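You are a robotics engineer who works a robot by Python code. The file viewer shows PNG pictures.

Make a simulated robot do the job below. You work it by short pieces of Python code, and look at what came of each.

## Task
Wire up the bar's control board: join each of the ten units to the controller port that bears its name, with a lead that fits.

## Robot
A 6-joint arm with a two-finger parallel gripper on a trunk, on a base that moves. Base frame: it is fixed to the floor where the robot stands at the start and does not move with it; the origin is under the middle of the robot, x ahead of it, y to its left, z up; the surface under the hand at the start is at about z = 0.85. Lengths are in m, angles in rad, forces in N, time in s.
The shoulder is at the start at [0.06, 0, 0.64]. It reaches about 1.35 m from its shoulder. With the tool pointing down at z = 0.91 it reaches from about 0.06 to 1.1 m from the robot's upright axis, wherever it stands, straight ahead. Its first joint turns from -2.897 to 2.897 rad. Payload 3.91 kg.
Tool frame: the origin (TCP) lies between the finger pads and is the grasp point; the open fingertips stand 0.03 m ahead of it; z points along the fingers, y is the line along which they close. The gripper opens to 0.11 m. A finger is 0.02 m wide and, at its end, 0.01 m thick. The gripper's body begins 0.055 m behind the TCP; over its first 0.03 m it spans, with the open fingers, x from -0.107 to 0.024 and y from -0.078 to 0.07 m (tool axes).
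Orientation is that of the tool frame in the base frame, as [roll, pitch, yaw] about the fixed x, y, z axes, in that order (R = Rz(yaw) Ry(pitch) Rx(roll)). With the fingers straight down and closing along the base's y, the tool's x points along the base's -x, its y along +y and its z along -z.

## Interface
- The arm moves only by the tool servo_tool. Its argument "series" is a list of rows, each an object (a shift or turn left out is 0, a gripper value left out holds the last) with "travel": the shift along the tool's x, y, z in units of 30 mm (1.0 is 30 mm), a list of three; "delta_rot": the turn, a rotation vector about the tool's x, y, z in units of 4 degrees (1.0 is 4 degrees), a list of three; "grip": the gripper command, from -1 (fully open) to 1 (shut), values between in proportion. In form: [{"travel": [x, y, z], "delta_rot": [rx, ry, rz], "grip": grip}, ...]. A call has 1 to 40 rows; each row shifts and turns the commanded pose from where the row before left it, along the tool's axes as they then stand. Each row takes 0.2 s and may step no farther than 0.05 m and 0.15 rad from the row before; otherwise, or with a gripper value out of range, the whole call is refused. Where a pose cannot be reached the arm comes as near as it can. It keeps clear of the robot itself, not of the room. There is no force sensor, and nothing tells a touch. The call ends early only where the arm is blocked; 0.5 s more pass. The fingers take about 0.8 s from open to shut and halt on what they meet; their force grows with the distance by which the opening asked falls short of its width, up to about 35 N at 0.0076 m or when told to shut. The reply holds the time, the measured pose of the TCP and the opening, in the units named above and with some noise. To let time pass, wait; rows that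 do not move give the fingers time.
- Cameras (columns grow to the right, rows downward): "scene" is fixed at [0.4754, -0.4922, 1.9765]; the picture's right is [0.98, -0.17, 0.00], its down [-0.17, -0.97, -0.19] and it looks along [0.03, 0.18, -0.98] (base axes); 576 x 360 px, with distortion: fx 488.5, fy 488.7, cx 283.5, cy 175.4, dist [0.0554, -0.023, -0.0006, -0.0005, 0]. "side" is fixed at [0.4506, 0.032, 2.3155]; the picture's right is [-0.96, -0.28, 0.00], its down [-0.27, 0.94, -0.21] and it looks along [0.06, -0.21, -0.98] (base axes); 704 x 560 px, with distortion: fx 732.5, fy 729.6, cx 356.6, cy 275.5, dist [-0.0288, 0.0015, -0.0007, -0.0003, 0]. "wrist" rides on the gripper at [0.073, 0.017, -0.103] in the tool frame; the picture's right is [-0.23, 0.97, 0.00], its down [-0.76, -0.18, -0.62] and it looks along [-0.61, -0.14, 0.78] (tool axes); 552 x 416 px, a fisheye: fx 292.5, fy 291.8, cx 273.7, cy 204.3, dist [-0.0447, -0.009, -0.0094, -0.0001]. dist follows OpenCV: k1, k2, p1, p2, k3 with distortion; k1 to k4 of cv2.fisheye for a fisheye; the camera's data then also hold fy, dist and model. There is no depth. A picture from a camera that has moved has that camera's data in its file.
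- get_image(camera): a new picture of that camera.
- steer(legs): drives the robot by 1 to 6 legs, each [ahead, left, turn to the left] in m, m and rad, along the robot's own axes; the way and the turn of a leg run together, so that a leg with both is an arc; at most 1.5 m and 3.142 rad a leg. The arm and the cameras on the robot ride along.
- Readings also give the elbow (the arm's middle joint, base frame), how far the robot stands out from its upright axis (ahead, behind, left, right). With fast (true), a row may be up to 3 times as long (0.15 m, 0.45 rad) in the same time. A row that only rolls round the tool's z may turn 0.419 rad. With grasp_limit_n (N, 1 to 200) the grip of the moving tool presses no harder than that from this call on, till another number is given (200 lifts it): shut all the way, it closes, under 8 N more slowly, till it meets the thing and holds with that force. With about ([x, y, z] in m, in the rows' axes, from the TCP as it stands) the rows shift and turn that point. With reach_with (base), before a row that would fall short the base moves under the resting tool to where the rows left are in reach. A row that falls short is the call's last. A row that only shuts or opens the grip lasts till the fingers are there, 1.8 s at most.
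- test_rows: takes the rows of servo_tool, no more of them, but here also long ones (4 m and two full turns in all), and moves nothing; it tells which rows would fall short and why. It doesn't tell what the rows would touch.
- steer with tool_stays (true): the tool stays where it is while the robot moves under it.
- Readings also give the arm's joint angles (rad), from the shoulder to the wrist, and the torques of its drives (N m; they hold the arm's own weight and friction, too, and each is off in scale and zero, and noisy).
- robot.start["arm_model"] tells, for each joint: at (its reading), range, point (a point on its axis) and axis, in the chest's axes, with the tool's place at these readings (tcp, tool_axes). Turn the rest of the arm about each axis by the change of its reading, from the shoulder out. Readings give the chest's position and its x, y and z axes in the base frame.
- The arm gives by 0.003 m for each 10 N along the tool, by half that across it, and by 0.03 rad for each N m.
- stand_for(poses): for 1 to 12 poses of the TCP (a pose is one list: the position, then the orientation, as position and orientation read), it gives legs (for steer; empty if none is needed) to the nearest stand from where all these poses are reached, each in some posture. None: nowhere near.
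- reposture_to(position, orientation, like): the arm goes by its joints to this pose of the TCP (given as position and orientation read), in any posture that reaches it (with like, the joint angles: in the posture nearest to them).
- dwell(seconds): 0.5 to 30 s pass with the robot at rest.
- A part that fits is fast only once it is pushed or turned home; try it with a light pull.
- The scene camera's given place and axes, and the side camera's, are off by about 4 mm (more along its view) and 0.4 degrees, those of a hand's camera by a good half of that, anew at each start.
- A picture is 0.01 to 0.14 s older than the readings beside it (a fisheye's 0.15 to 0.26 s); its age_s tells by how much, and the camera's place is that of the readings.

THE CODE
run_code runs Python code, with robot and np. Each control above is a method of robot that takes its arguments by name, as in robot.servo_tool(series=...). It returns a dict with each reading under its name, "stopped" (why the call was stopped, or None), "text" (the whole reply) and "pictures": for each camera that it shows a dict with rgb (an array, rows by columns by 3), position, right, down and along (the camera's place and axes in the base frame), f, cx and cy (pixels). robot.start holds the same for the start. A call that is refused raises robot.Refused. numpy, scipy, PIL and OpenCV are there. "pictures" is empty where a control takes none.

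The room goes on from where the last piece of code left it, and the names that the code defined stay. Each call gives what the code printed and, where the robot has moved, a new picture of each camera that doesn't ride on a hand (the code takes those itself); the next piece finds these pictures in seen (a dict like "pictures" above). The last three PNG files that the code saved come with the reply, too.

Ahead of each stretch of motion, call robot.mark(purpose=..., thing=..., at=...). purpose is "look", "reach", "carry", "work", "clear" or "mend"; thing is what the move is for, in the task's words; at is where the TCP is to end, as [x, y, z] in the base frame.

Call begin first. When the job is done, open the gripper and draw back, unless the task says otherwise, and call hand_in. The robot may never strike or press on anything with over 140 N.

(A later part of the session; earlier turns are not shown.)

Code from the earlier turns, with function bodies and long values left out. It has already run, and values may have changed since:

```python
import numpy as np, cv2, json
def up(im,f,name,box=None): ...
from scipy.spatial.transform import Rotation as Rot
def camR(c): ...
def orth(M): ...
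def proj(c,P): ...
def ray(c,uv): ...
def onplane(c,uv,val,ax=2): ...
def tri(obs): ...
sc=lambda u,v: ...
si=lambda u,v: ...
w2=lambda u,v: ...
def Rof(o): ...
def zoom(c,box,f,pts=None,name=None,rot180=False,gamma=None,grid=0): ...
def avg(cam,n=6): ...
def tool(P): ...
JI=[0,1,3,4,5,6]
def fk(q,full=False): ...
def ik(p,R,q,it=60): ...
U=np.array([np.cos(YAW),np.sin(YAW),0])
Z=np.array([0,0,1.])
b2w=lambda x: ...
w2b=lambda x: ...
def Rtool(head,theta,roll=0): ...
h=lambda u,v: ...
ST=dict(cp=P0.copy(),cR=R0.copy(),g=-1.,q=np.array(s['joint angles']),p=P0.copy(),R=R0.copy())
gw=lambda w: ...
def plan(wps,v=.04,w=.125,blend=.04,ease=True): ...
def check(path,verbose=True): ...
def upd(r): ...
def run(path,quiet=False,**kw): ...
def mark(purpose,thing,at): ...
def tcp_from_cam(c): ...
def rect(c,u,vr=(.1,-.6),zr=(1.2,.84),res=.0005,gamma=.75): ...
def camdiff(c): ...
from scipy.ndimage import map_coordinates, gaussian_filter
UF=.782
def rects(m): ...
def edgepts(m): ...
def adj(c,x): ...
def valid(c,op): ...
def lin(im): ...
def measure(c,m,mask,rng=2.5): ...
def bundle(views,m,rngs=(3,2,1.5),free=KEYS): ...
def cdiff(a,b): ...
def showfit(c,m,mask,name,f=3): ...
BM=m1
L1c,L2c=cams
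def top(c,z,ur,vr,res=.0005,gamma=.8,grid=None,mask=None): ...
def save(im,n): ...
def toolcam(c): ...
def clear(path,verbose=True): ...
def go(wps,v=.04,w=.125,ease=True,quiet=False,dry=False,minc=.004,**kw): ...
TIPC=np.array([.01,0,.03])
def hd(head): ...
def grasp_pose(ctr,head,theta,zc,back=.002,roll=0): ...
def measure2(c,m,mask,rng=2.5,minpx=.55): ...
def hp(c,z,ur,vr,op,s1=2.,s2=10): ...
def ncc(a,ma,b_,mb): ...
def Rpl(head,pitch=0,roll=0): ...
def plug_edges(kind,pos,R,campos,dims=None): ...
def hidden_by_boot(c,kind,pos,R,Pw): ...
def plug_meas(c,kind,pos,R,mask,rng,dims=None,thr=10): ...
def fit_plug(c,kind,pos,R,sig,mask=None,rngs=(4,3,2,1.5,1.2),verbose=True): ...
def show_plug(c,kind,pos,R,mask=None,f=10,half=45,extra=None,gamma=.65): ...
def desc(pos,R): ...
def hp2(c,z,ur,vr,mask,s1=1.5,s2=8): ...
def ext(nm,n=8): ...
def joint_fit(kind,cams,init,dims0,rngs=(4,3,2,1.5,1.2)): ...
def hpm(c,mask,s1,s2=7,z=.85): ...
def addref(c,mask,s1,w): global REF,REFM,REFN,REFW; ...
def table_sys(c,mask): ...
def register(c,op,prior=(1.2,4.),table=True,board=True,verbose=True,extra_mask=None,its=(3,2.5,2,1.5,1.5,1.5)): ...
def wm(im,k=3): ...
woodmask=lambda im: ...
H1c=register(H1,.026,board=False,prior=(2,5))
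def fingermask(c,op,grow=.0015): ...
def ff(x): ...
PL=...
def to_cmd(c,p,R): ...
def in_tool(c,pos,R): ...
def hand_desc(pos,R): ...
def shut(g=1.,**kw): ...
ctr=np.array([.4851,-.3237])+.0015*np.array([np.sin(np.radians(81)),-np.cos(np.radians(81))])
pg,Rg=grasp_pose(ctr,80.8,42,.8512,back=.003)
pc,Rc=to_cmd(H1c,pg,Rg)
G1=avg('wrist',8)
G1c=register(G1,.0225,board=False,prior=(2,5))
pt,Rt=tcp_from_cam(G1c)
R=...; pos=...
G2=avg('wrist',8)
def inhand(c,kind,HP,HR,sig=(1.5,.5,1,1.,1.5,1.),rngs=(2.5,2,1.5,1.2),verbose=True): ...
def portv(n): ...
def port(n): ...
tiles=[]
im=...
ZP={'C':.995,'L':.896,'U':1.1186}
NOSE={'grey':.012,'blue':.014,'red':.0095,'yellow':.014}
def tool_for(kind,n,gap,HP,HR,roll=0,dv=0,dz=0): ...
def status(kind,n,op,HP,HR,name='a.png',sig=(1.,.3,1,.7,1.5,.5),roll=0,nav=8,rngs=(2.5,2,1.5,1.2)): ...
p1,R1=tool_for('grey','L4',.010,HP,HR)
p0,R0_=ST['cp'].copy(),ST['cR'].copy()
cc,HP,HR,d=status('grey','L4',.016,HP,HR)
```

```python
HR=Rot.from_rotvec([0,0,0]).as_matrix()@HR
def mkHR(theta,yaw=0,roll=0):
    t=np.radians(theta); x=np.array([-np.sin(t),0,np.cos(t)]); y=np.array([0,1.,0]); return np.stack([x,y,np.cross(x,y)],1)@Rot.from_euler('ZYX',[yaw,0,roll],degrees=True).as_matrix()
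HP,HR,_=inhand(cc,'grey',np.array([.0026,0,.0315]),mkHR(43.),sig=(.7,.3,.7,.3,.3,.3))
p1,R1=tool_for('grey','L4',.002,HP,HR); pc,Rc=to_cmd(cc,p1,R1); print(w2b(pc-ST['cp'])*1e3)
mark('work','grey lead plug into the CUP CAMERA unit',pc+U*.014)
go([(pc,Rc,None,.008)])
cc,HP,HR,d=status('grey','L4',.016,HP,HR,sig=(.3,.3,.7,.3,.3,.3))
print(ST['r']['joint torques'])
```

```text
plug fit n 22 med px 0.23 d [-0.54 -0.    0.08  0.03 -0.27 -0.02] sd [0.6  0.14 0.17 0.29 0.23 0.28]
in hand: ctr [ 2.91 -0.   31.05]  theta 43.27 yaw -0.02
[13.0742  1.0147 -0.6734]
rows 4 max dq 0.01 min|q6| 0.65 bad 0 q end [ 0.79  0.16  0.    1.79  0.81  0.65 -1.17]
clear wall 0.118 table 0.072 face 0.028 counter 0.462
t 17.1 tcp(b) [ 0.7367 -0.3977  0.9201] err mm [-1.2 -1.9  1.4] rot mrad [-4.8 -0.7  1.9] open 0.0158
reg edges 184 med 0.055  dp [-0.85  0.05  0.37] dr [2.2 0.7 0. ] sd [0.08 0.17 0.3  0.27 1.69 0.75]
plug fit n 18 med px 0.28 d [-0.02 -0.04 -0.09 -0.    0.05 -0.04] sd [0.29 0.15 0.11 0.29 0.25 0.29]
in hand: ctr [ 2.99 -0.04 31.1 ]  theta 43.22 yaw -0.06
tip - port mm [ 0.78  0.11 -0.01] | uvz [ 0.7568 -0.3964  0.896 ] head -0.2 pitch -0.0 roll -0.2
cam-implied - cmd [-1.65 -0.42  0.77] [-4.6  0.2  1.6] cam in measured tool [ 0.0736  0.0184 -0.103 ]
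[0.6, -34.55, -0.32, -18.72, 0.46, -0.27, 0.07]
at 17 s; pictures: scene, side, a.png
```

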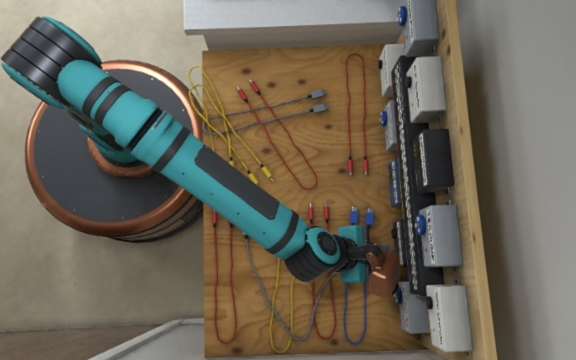

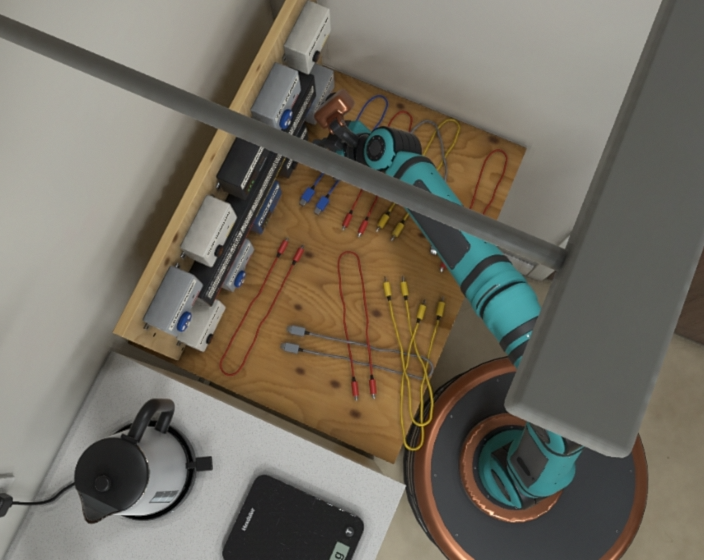

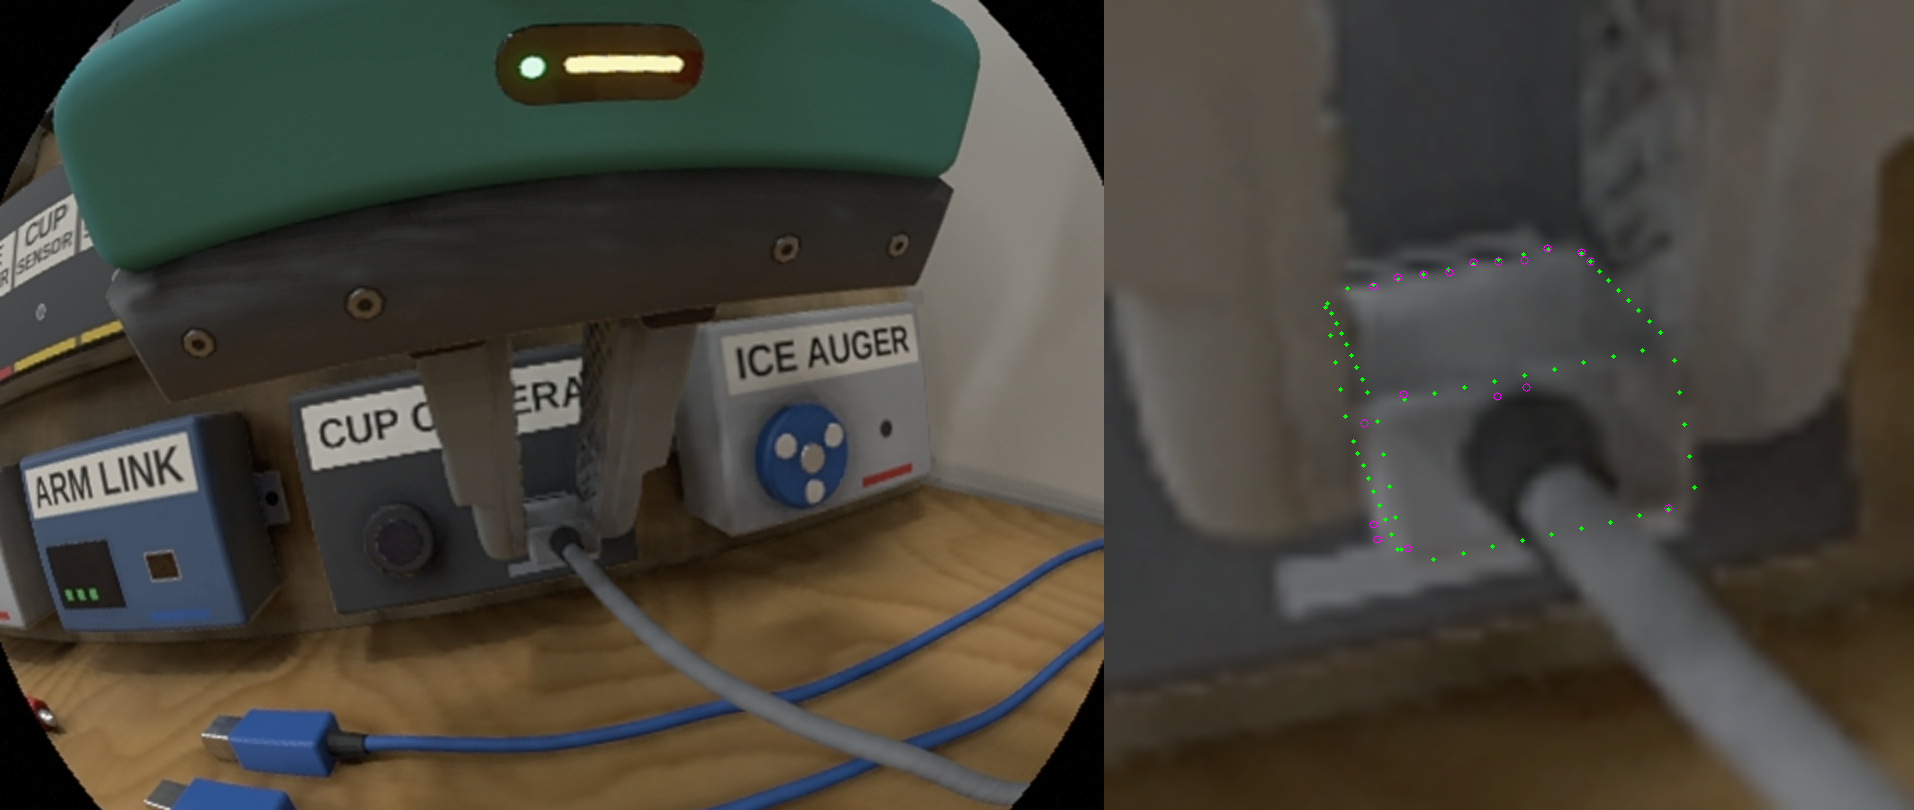

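```python
def go(wps,v=.04,w=.125,ease=True,quiet=False,dry=False,minc=.004,rest=0,**kw):
    path=plan(wps,v,w,ease=ease); path+= [path[-1]]*rest; mx,m6,bad=check(path,not quiet); cl=clear(path,not quiet)
    if dry: return
    assert bad==0 and mx<.45 and cl.min()>minc,(mx,m6,bad,cl)
    return run(path,quiet,**kw)
def force(t0):
    q=ST['q']; pp,RR,pts,axs=fk(q,True); pp=pp+RR@np.array([0,0,.03]); J=np.cross(axs,pp-pts); dt=(np.array(ST['r']['joint torques'])-t0)[JI]
    return w2b(np.linalg.lstsq(J[:3],dt[:3],rcond=None)[0]).round(1),dt.round(2)
t0=np.array(ST['r']['joint torques'])
go([(ST['cp']+U*.013,None,None,.005)],rest=1)
cc,HP,HR,d=status('grey','L4',.016,HP,HR,sig=(1,.3,.7,.3,1,.3))
print(force(t0))
```

```text
rows 6 max dq 0.01 min|q6| 0.65 bad 0 q end [ 0.78  0.18  0.    1.77  0.8   0.65 -1.15]
clear wall 0.118 table 0.072 face 0.015 counter 0.462
t 18.5 tcp(b) [ 0.7457 -0.3964  0.92  ] err mm [-5.2 -0.6  1.3] rot mrad [-5.5 10.3 -1.8] open 0.0158
reg edges 187 med 0.049  dp [-0.74  0.59 -2.21] dr [-2.3  0.1 -2.5] sd [0.07 0.15 0.25 0.25 1.49 0.7 ]
plug fit n 20 med px 0.22 d [-0.49  0.11  0.22  0.07 -0.19 -0.08] sd [0.81 0.17 0.23 0.29 0.39 0.28]
in hand: ctr [ 3.17  0.07 30.59]  theta 43.41 yaw -0.14
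tip - port mm [8.5  0.36 0.07] | uvz [ 0.7645 -0.3961  0.8962] head -0.5 pitch -0.4 roll -0.2
cam-implied - cmd [-6.21 -0.08  0.99] [-6.  10.  -1.2] cam in measured tool [ 0.0739  0.0173 -0.1035]
(array([9.6, 0.5, 1.6]), array([-4.26,  0.65, -3.38,  2.19, -0.65, -0.01]))
at 18 s; pictures: scene, side, a.png
```

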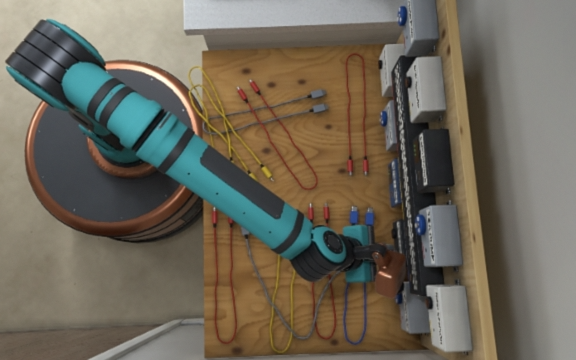

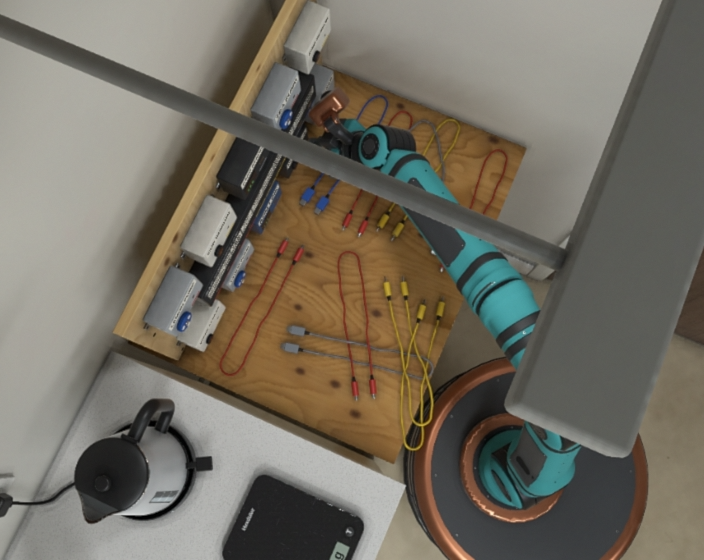

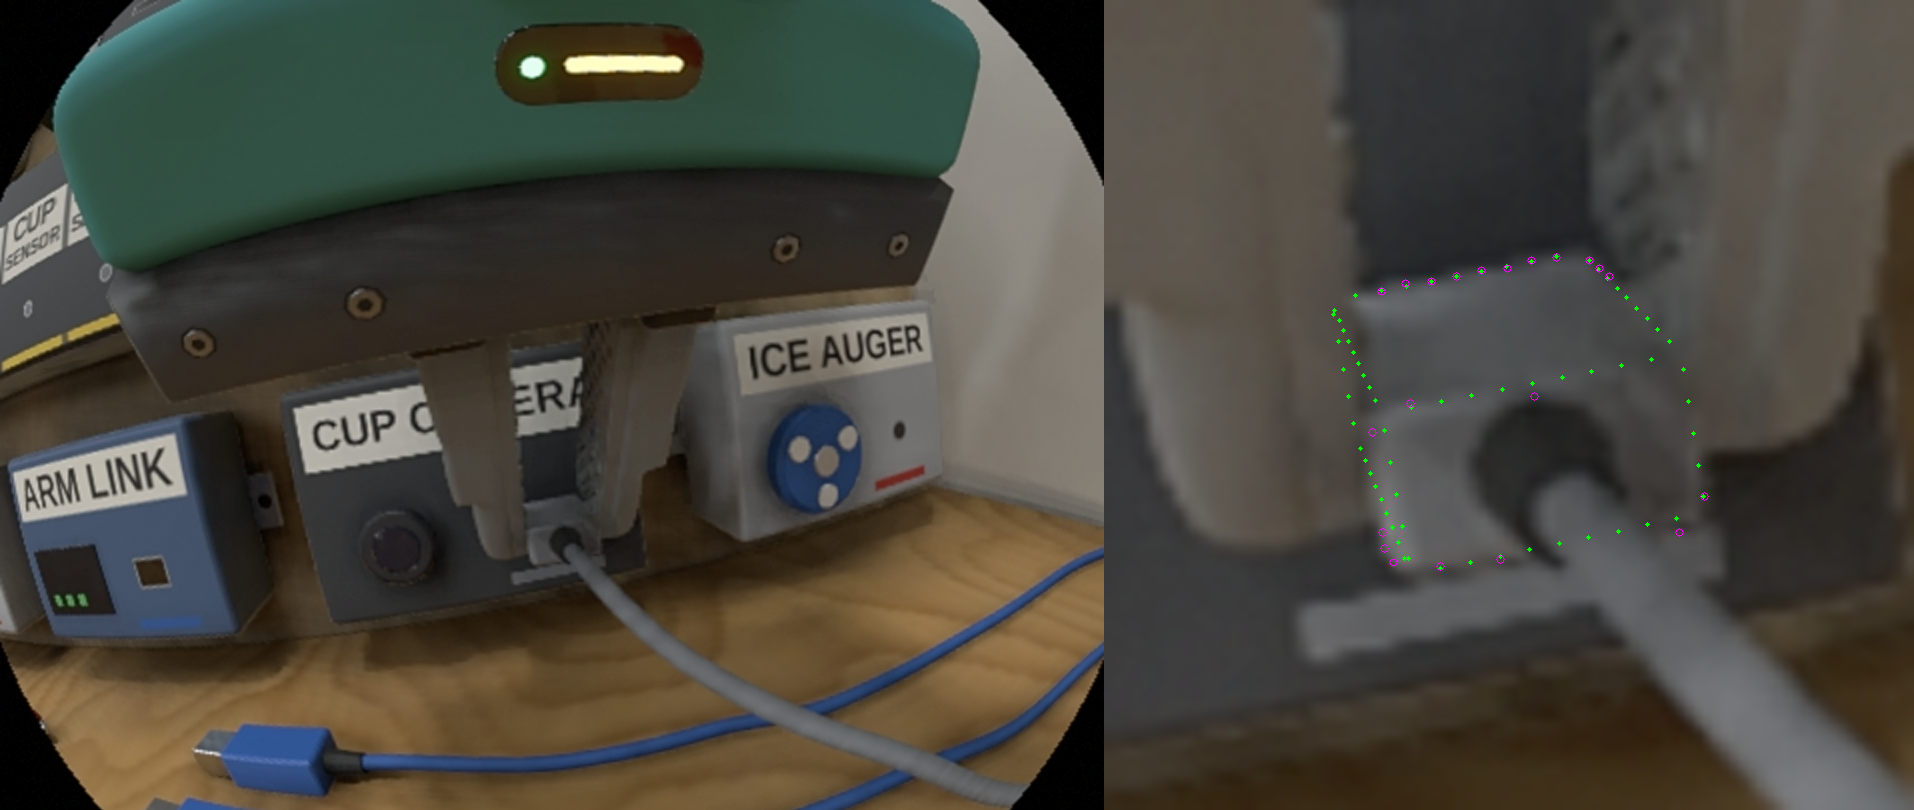

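```python
go([(ST['cp']+U*.004,None,None,.003)],rest=1)
cc,HP,HR,d=status('grey','L4',.016,HP,HR,sig=(1,.3,.7,.3,1,.3))
print(force(t0))
S=ext('side'); zoom(S,(275,95,365,185),10,name='b.png',gamma=.6);
```

```text
rows 5 max dq 0.02 min|q6| 0.65 bad 0 q end [ 0.77  0.18  0.    1.76  0.79  0.65 -1.15]
clear wall 0.118 table 0.072 face 0.011 counter 0.462
t 19.5 tcp(b) [ 0.7506 -0.3968  0.9211] err mm [-4.3 -1.   2.4] rot mrad [-4.8 15.3  1. ] open 0.0158
reg edges 182 med 0.055  dp [-1.19 -0.34 -1.65] dr [-0.6 -1.  -1.9] sd [0.07 0.15 0.24 0.25 1.49 0.7 ]
plug fit n 23 med px 0.20 d [-0.5   0.11  0.04  0.1  -0.2  -0.1 ] sd [0.78 0.16 0.23 0.29 0.33 0.27]
in hand: ctr [ 3.48  0.18 30.2 ]  theta 43.61 yaw -0.24
tip - port mm [12.45  0.37  0.17] | uvz [ 0.7684 -0.3961  0.8963] head -0.4 pitch -0.2 roll -0.1
cam-implied - cmd [-5.75 -0.25  0.98] [-5.3 10.5  1. ] cam in measured tool [ 0.0754  0.0176 -0.1027]
(array([10.1, -0.1,  2.2]), array([-4.02,  0.4 , -4.  ,  2.46, -0.84,  0.03]))
at 20 s; pictures: scene, side, a.png, b.png
```

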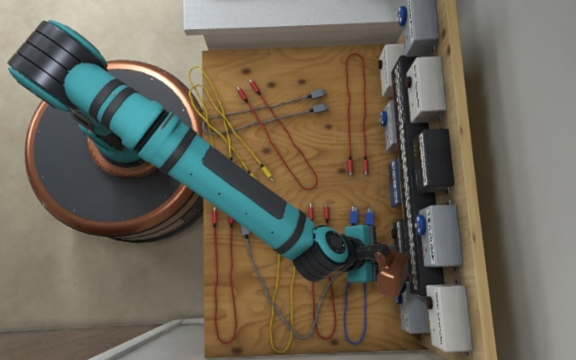

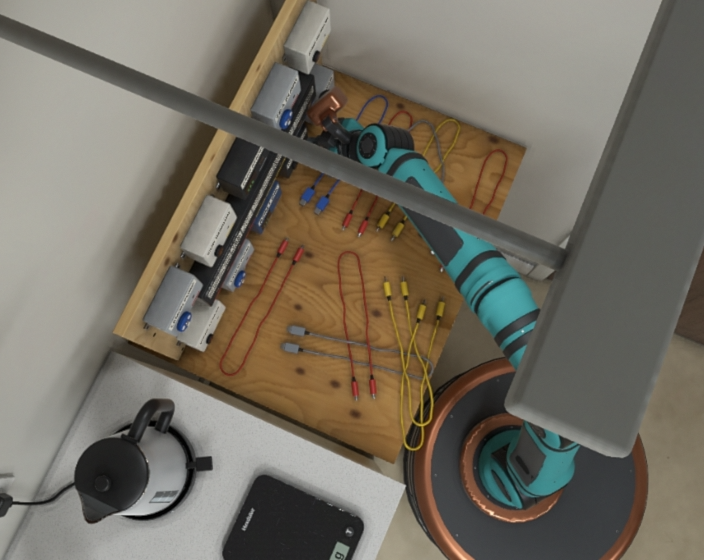

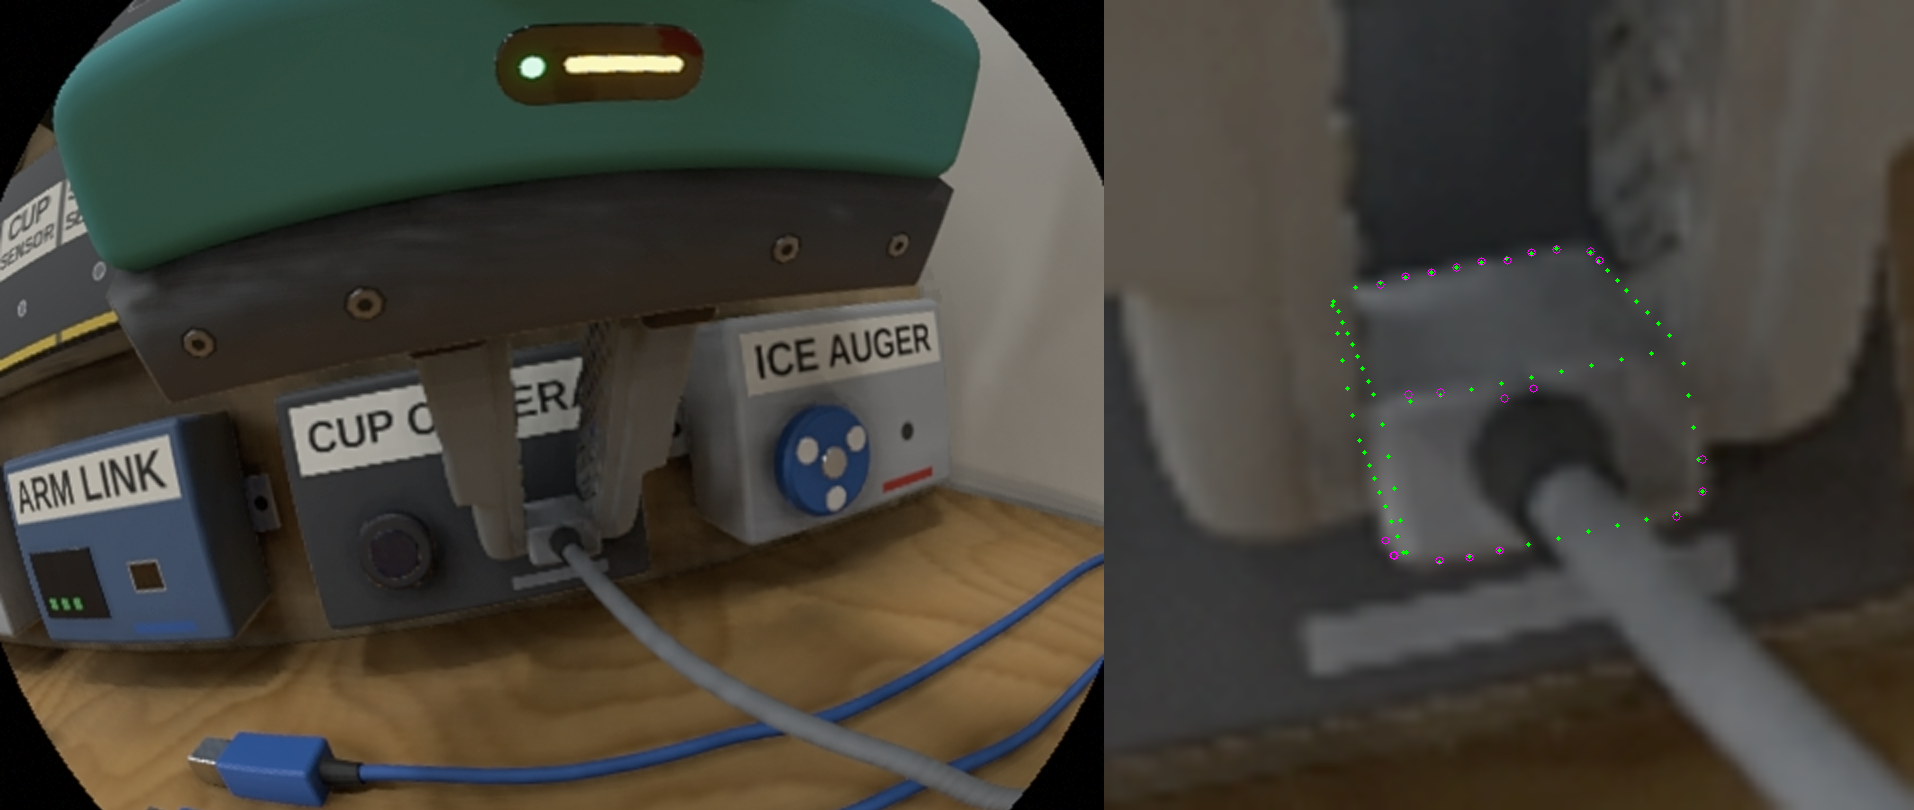

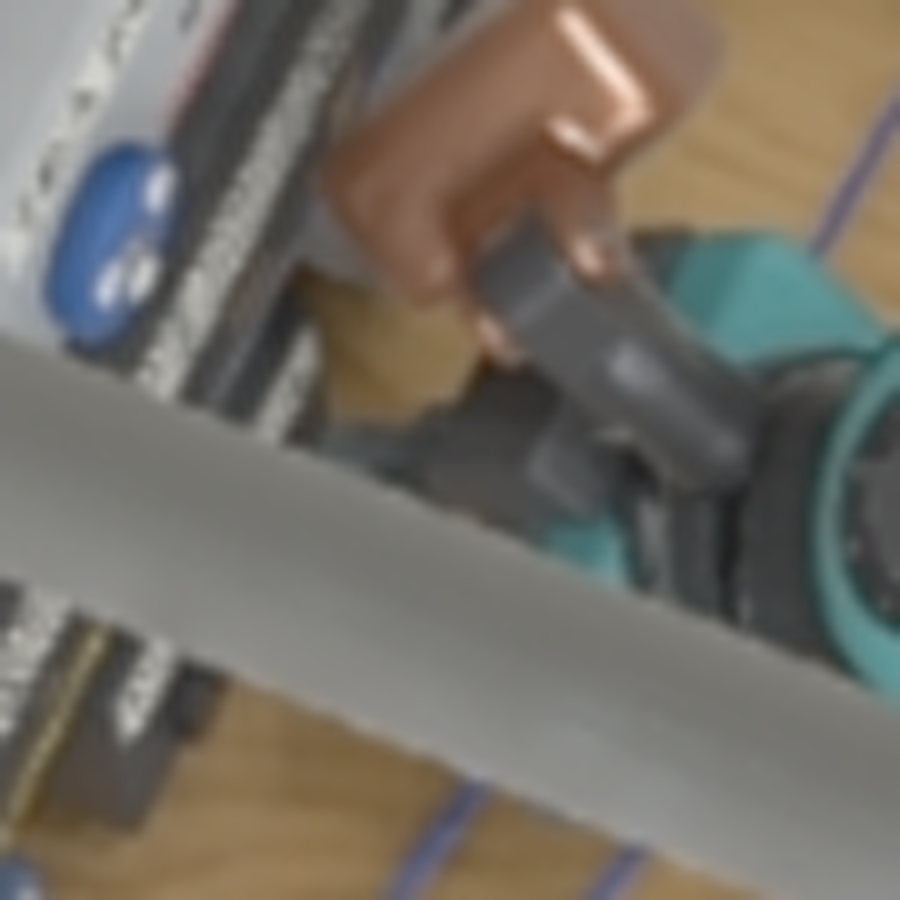

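```python
go([(ST['cp']+U*.003,None,None,.003)],rest=1)
cc,HP,HR,d=status('grey','L4',.016,HP,HR,sig=(1,.3,.7,.3,1,.3))
print(force(t0))
```

```text
rows 4 max dq 0.03 min|q6| 0.65 bad 0 q end [ 0.77  0.18  0.    1.76  0.79  0.65 -1.14]
clear wall 0.118 table 0.072 face 0.008 counter 0.462
t 20.6 tcp(b) [ 0.7508 -0.3971  0.9214] err mm [-7.  -1.2  2.7] rot mrad [ 1.6 21.3  2.6] open 0.0158
reg edges 182 med 0.051  dp [ 0.95 -0.57 -0.35] dr [ 1.7  0.1 -0.3] sd [0.07 0.14 0.24 0.25 1.46 0.68]
plug fit n 21 med px 0.12 d [-0.39  0.13  0.13  0.08  0.21 -0.07] sd [0.77 0.15 0.22 0.29 0.3  0.27]
in hand: ctr [ 3.66  0.31 29.83]  theta 43.40 yaw -0.31
tip - port mm [12.28  0.37  0.16] | uvz [ 0.7683 -0.3961  0.8965] head -0.4 pitch -0.9 roll 0.3
cam-implied - cmd [-8.36 -0.61  1.26] [ 1.  17.8  3.3] cam in measured tool [ 0.0752  0.0175 -0.1027]
(array([16.6,  3.2,  3.7]), array([-8.98, -0.01, -6.02,  4.06, -1.21, -0.04]))
at 21 s; pictures: scene, side, a.png
```

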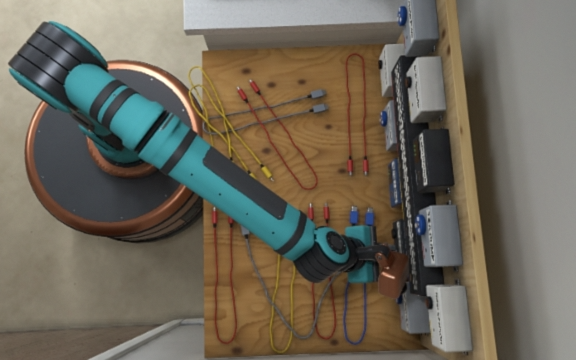

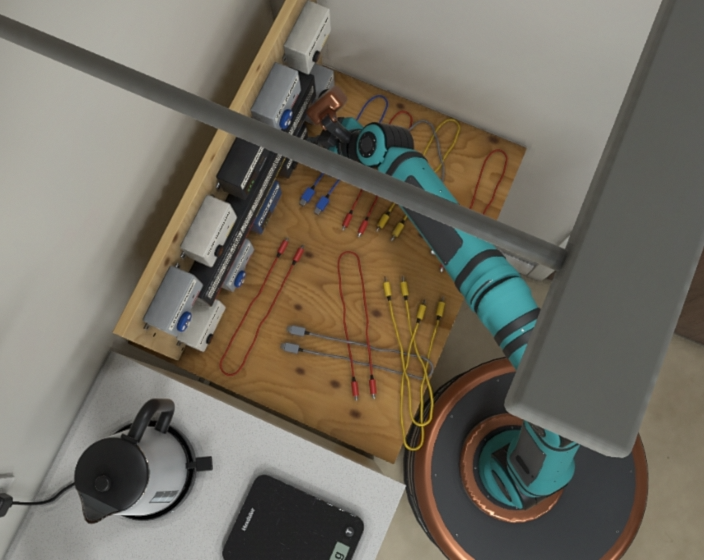

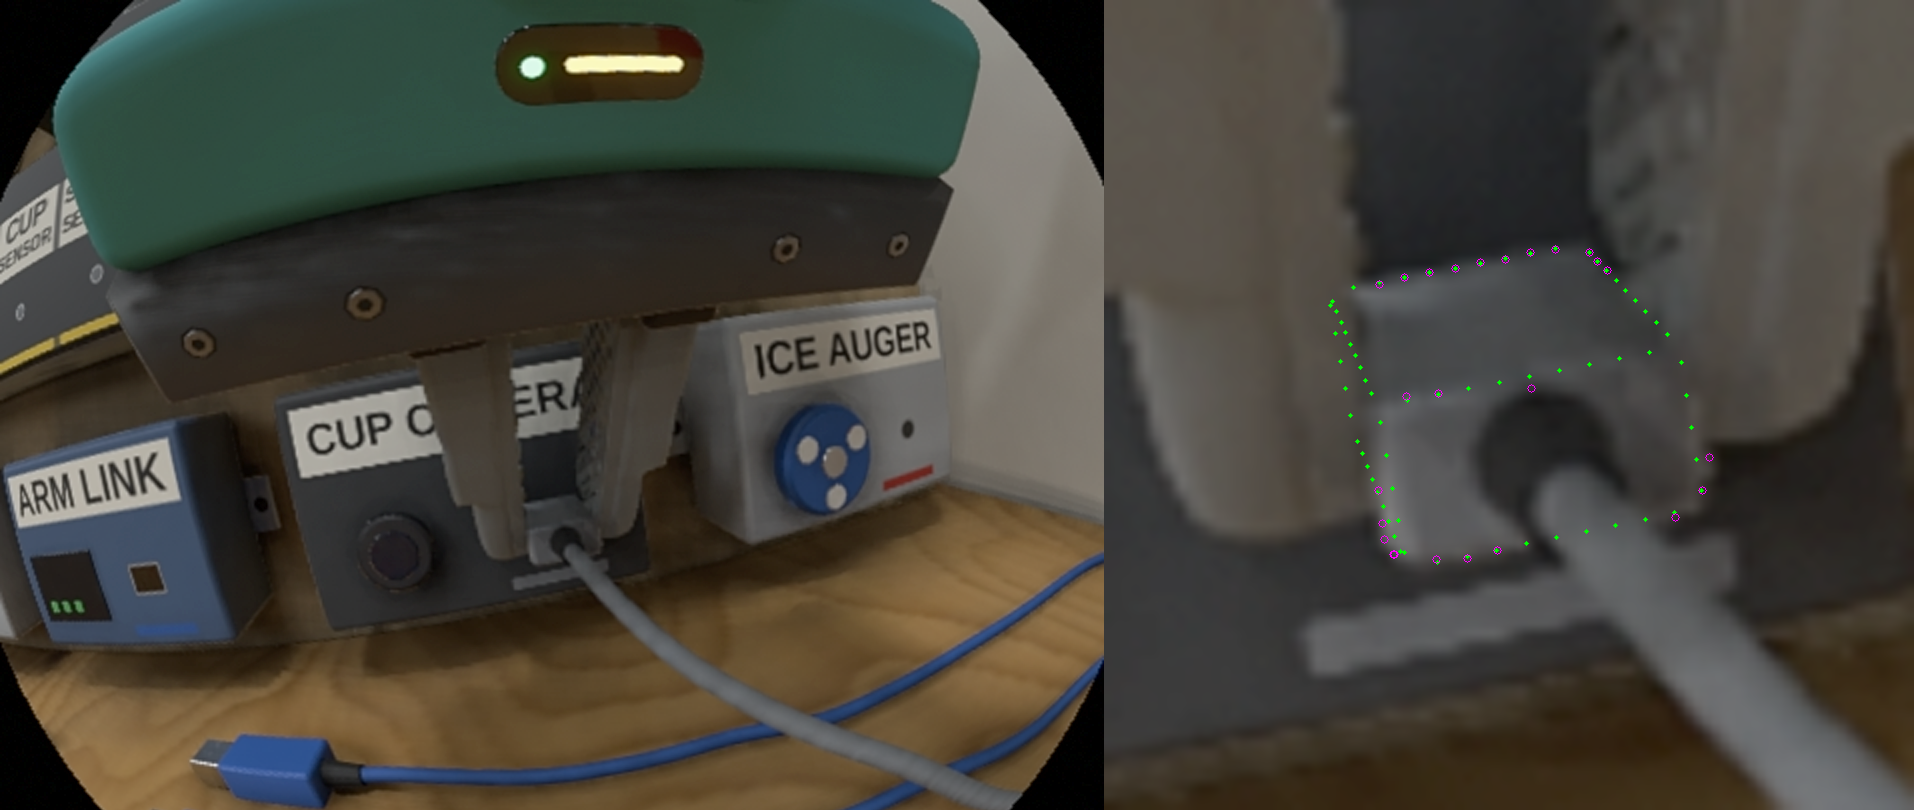

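```python
u_home=w2b(tcp_from_cam(cc)[0])[0]
go([(ST['cp']-U*.010,None,None,.006)],rest=1)
cc,HP,HR,d=status('grey','L4',.016,HP,HR,sig=(1,.3,.7,.3,1,.3)); print(force(t0),'moved',w2b(tcp_from_cam(cc)[0])[0]-u_home)
def tops(name='b.png',ur=(.33,.8),vr=(-.62,.13),res=.0006,z=.856,grid=.05):
    global SCn,SIn
    SCn=ext('scene'); SIn=ext('side'); a,b_=top(SCn,z,ur,vr,res,.7,grid=grid),top(SIn,z,ur,vr,res,.7,grid=grid)
    save(np.vstack([a,b_]) if a.shape[1]>a.shape[0]*1.2 else np.hstack([a,b_]),name)
tops(ur=(.35,.8),vr=(-.62,-.25),res=.0005,grid=.02)
```

```text
rows 5 max dq 0.03 min|q6| 0.65 bad 0 q end [ 0.78  0.17  0.    1.77  0.8   0.65 -1.15]
clear wall 0.118 table 0.072 face 0.009 counter 0.462
t 21.7 tcp(b) [ 0.7483 -0.3954  0.9204] err mm [0.5 0.4 1.7] rot mrad [-3.5 -6.7 -7.6] open 0.0158
reg edges 187 med 0.062  dp [-0.18 -0.66 -1.1 ] dr [ 0.6  3.8 -2.1] sd [0.07 0.14 0.24 0.24 1.48 0.7 ]
plug fit n 22 med px 0.17 d [-0.55  0.18  0.13  0.1  -0.01 -0.17] sd [0.79 0.13 0.23 0.29 0.34 0.28]
in hand: ctr [ 3.94  0.49 29.34]  theta 43.40 yaw -0.48
tip - port mm [11.71  0.51  0.46] | uvz [ 0.7677 -0.3957  0.8963] head -1.0 pitch 0.4 roll 0.2
cam-implied - cmd [ 1.14 -0.12  0.49] [-2.8 -3.2 -4.8] cam in measured tool [ 0.073  0.016 -0.102]
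(array([-8.4,  5.8,  0.4]), array([-0.74, -3.03,  2.93, -0.7 ,  1.56,  0.07])) moved -0.0005056611551949031
at 22 s; pictures: scene, side, a.png, b.png
```

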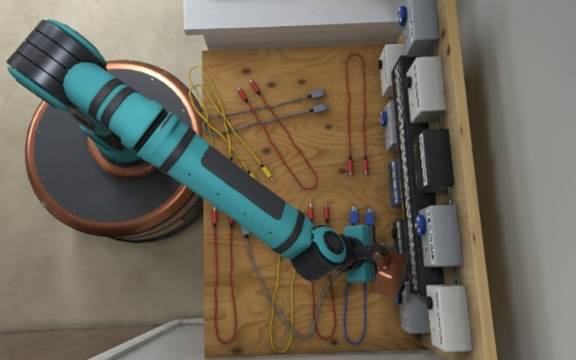

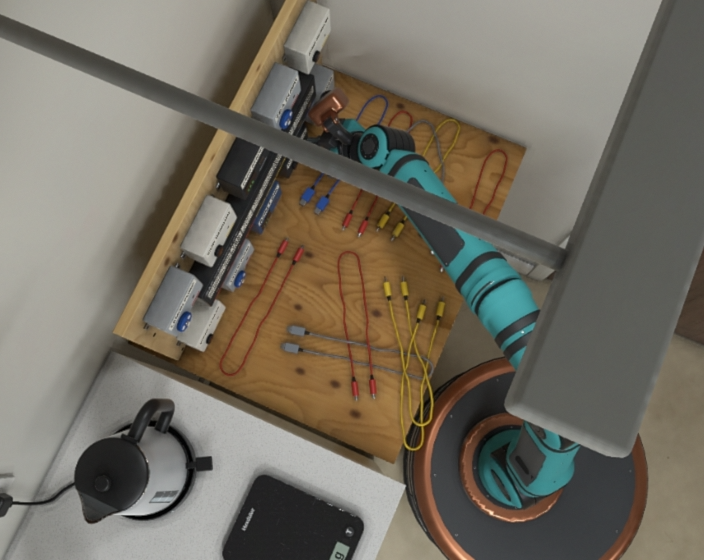

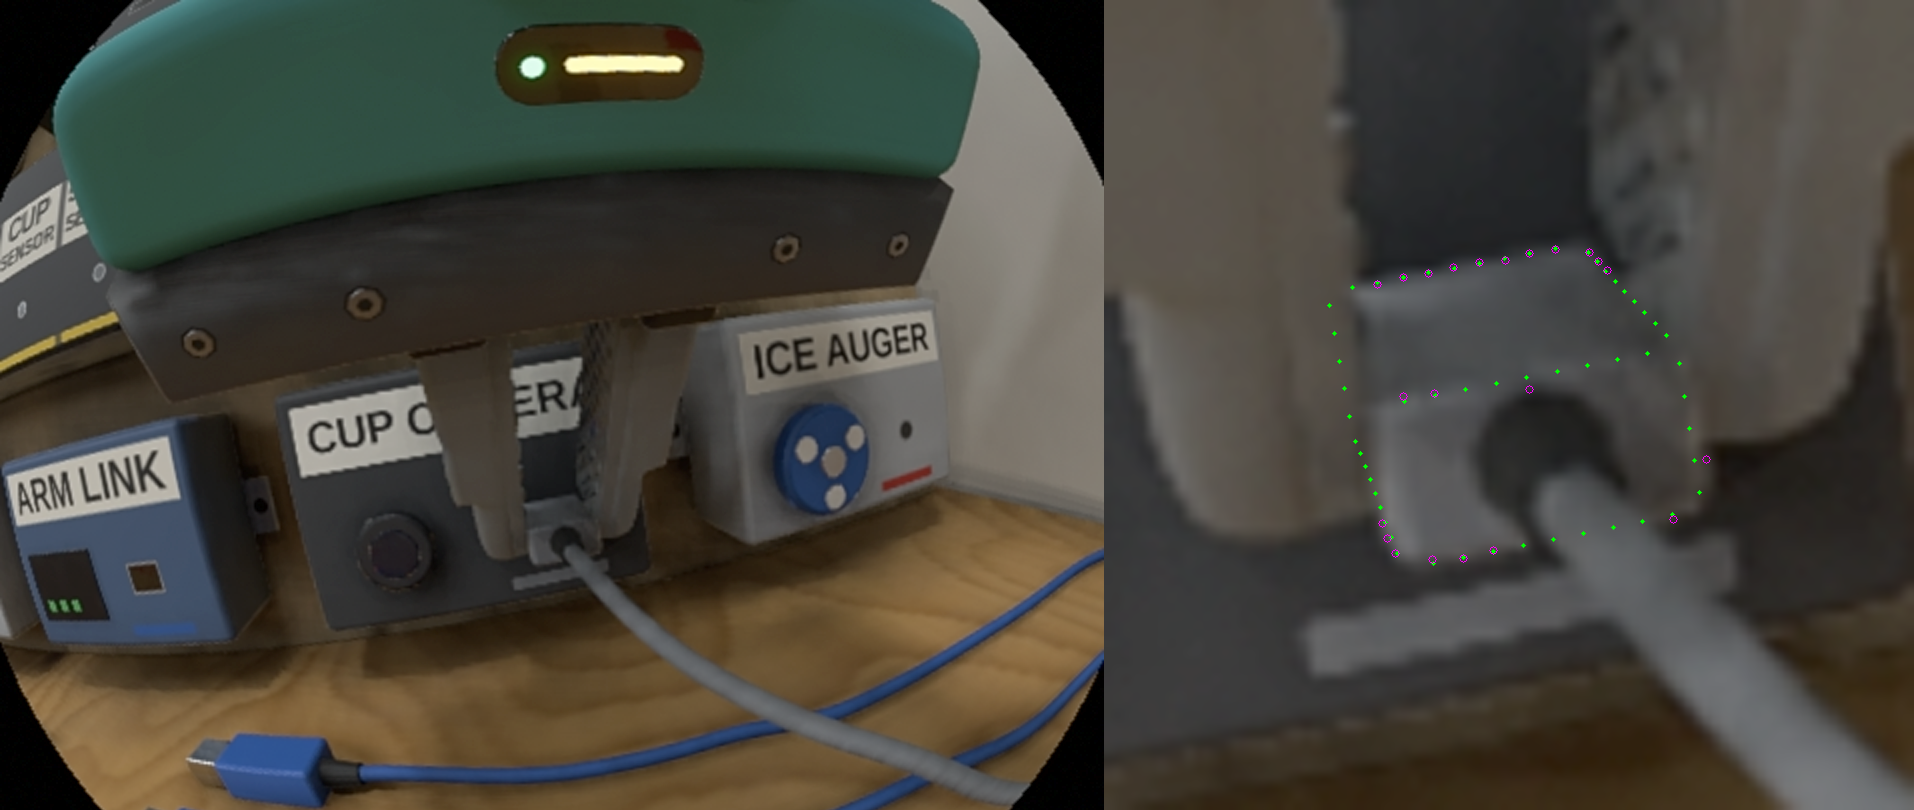

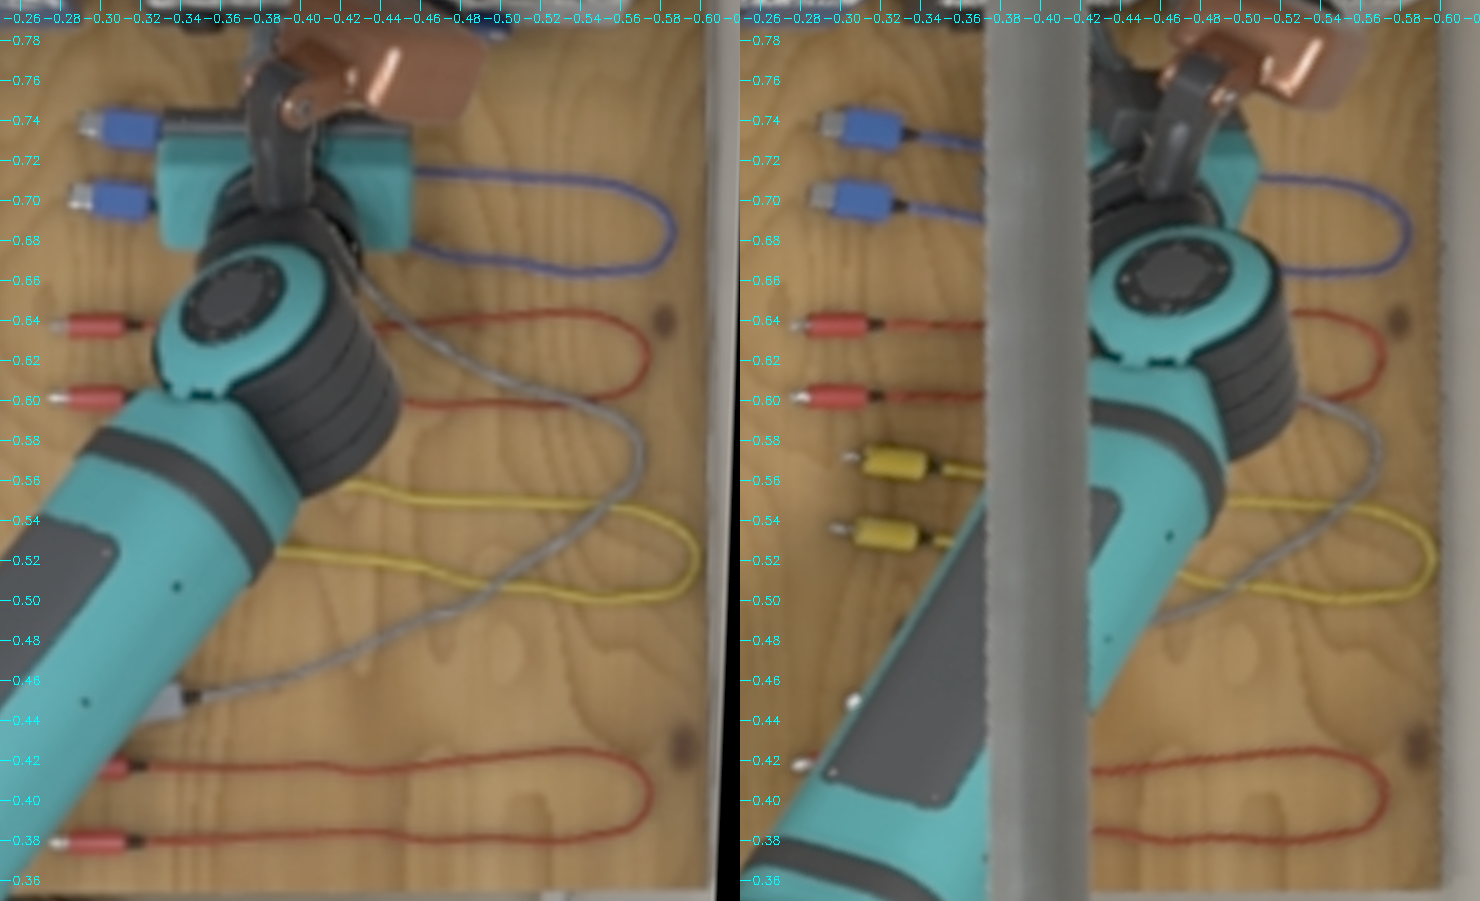

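```python
def release(thing,w=.026,back=.05,up=.035):
    pb=ST['cp']-U*back+Z*up; mark('clear',thing,pb); shut(gw(w)); return [(ST['cp']-U*.018+Z*.008,ST['cR'].copy(),None,.02),(pb,ST['cR'].copy(),None)]
def hover_look(kind,ctr,head,op,name='a.png',sig=(4,3,.3,.3,.3,5),z=None,rngs=(6,4,3,2,1.5,1.2),pitch=0,roll=0):
    c=avg('wrist',8); cc=register(c,op,board=False,prior=(1.5,5)); camdiff(cc)
    hz=PL[kind]['box'][2]/2 if 'box' in PL[kind] else .006
    mk=fingermask(c,op,.0005)==0
    pos,R=fit_plug(cc,kind,b2w([ctr[0],ctr[1],z or .8502+hz]),Rpl(head,pitch,roll),sig,mk,rngs); print(desc(pos,R))
    full=cv2.resize(c['rgb'],None,fx=2,fy=2,interpolation=cv2.INTER_CUBIC); full=(255*(full/255.)**.8).astype(np.uint8)[::-1,::-1]
    save(np.hstack([full[:810],show_plug(cc,kind,pos,R,mk,f=9,half=45)[:810]]),name)
    return cc,pos,R
w=release('grey lead plug in the CUP CAMERA unit',.026)
go(w)
p,R=grasp_pose((.450,-.327),93,42,.851+.042)
mark('reach','grey lead for CUP CAMERA, second plug',p-Z*.042)
go([(b2w([.56,-.37,.97]),Rtool(50,42),None),(p,R,gw(.025))],rest=1)
cc,pos,R=hover_look('grey',(.450,-.327),93,.025)
```

```text
opening 0.0255 t 22.5 None
rows 4 max dq 0.03 min|q6| 0.66 bad 0 q end [ 0.83  0.09  0.    1.81  0.78  0.72 -1.15]
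clear wall 0.118 table 0.074 face 0.023 counter 0.462
t 23.8 tcp(b) [ 0.6961 -0.3949  0.9544] err mm [-1.7  0.9  0.7] rot mrad [-2.1  2.3  0.9] open 0.0255
rows 16 max dq 0.12 min|q6| 0.75 bad 0 q end [ 1.04  0.13  0.    1.84  0.47  1.88 -2.55]
clear wall 0.036 table 0.071 face 0.072 counter 0.463
t 27.3 tcp(b) [ 0.4484 -0.3434  0.9206] err mm [-2.6  1.1  0.1] rot mrad [ 1.5 -4.3 -0.6] open 0.0255
reg wood 8143 ncc 0.56  dp [ 1.97 -1.02 -0.14] dr [ 5.2  0.9 -8.4] sd [0.29 0.28 0.22 0.85 0.69 1.24]
cam-implied - cmd [-0.49  1.11 -0.28] [ 7.  -2.8 -9.3] cam in measured tool [ 0.0737  0.0159 -0.1023]
plug fit n 64 med px 0.22 d [ 0.1   1.21  0.57 -0.19 -0.25  5.18] sd [0.41 0.06 0.23 0.26 0.25 0.26]
uvz [ 0.4488 -0.327   0.8553] head 98.2 pitch 0.2 roll -0.2
at 27 s; pictures: scene, side, a.png
```

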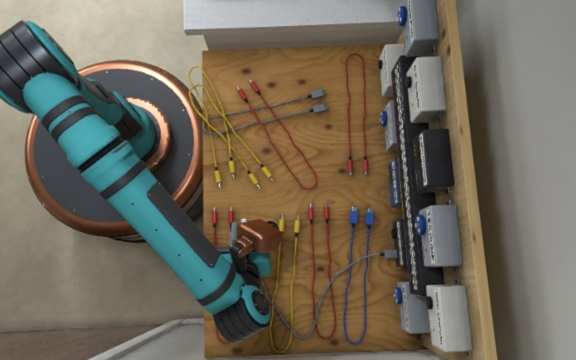

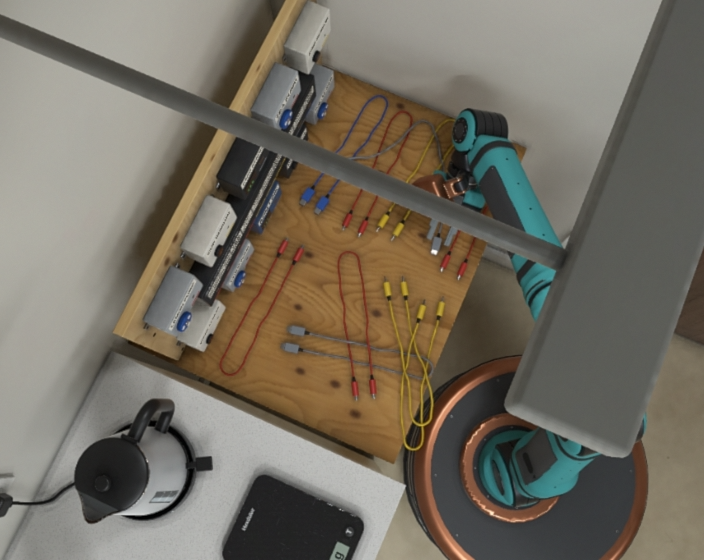

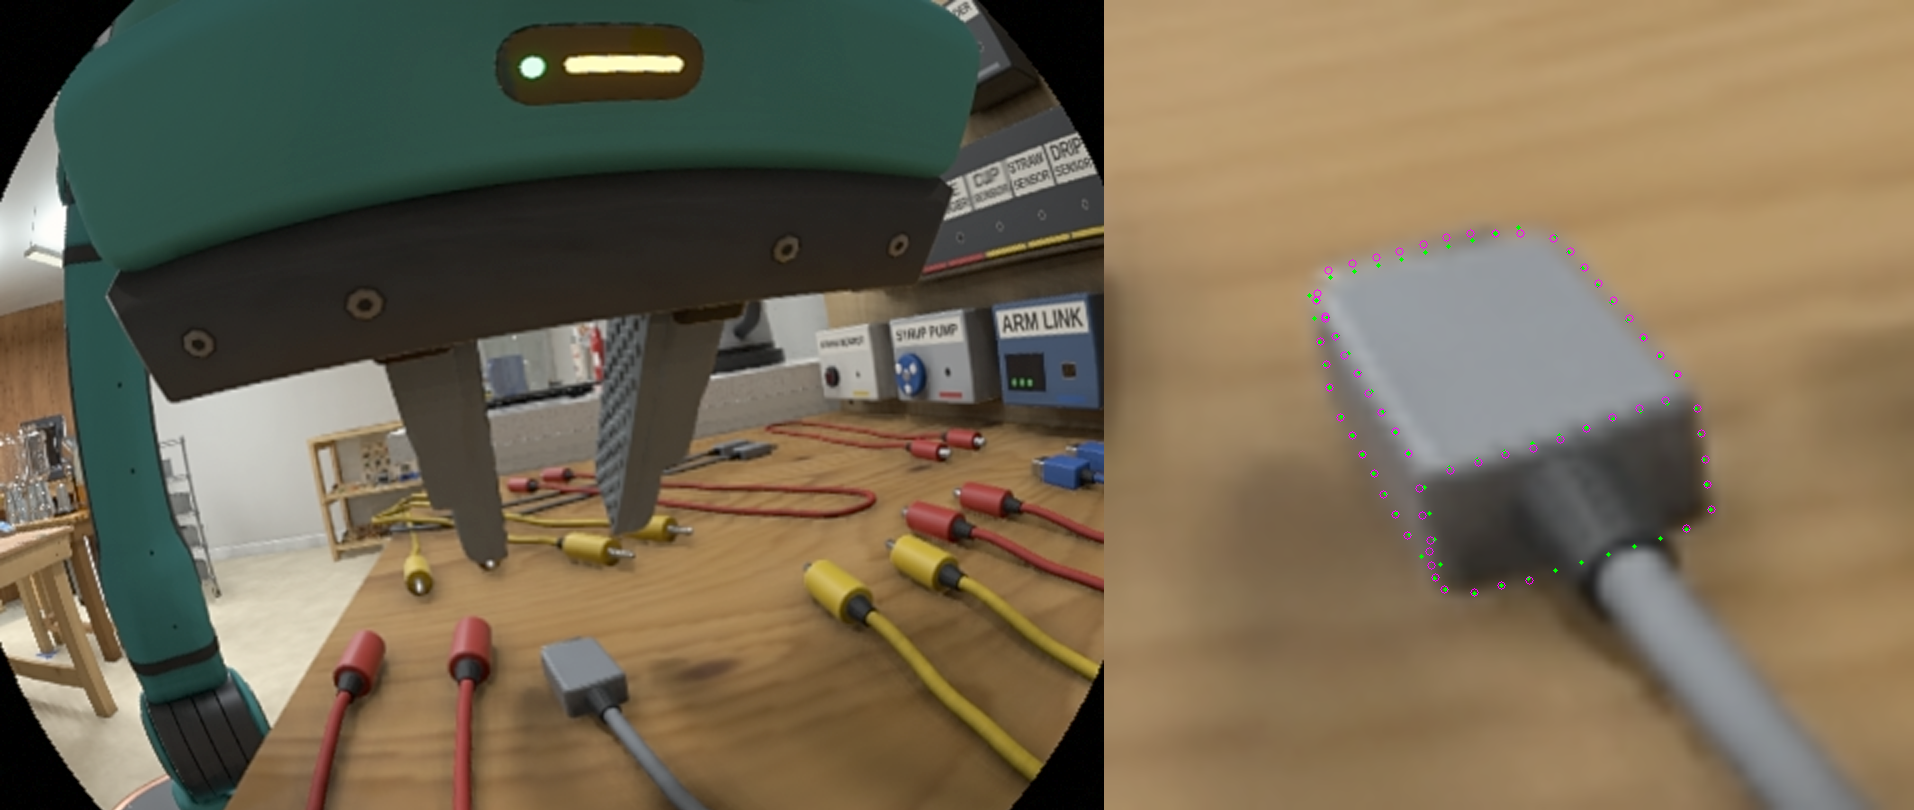

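```python
def width(kind): return PL[kind]['box'][1] if 'box' in PL[kind] else .012
def headof(R): x=w2b(R[:,0]); return np.degrees(np.arctan2(x[1],x[0]))
def grip_plug(thing,kind,cc,pos,R,op,side=0.,back=.004,theta=42,dhead=0,zc=.8512,name='a.png',close=True):
    h_=headof(R); ctr=w2b(pos)[:2]+side*np.array([-np.sin(np.radians(h_)),np.cos(np.radians(h_))])
    pg,Rg=grasp_pose(ctr,h_+dhead,theta,zc,back=back); pc,Rc=to_cmd(cc,pg,Rg)
    mark('reach',thing,pc)
    go([(pc+Z*.018,Rc,gw(op) if abs(op-ST['open'])>.003 else None),(pc,Rc,None,.015)])
    HP=(pos-pg)@Rg; HP[1]=0; HR=mkHR(theta+.5)
    if not close: return HP,HR
    shut()
    c=avg('wrist',8); HP1,HR1,im=inhand(c,kind,HP,HR,(1.2,.2,1.2,.5,.7,.3),rngs=(4,3,2,1.5,1.2)); print('expected',(HP*1e3).round(1)); save(im,name)
    return HP1,HR1
HP,HR=grip_plug('grey lead for CUP CAMERA, second plug','grey',cc,pos,R,.025)
```

```text
rows 4 max dq 0.05 min|q6| 1.85 bad 0 q end [ 1.02  0.17  0.    1.86  0.4   1.85 -2.64]
clear wall 0.041 table 0.031 face 0.238 counter 0.460
t 28.5 tcp(b) [ 0.4509 -0.3466  0.8803] err mm [-1.1  0.9  1.3] rot mrad [3.1 0.4 1.1] open 0.0255
opening 0.0157 t 29.1 None
plug fit n 35 med px 0.17 d [ 1.66  0.28 -1.71 -0.13  0.17 -0.03] sd [0.7  0.11 0.19 0.4  0.22 0.26]
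in hand: ctr [ 4.44  0.28 32.62]  theta 42.33 yaw -0.03
expected [ 4.3  0.  30.2]
at 29 s; pictures: scene, side, a.png
```

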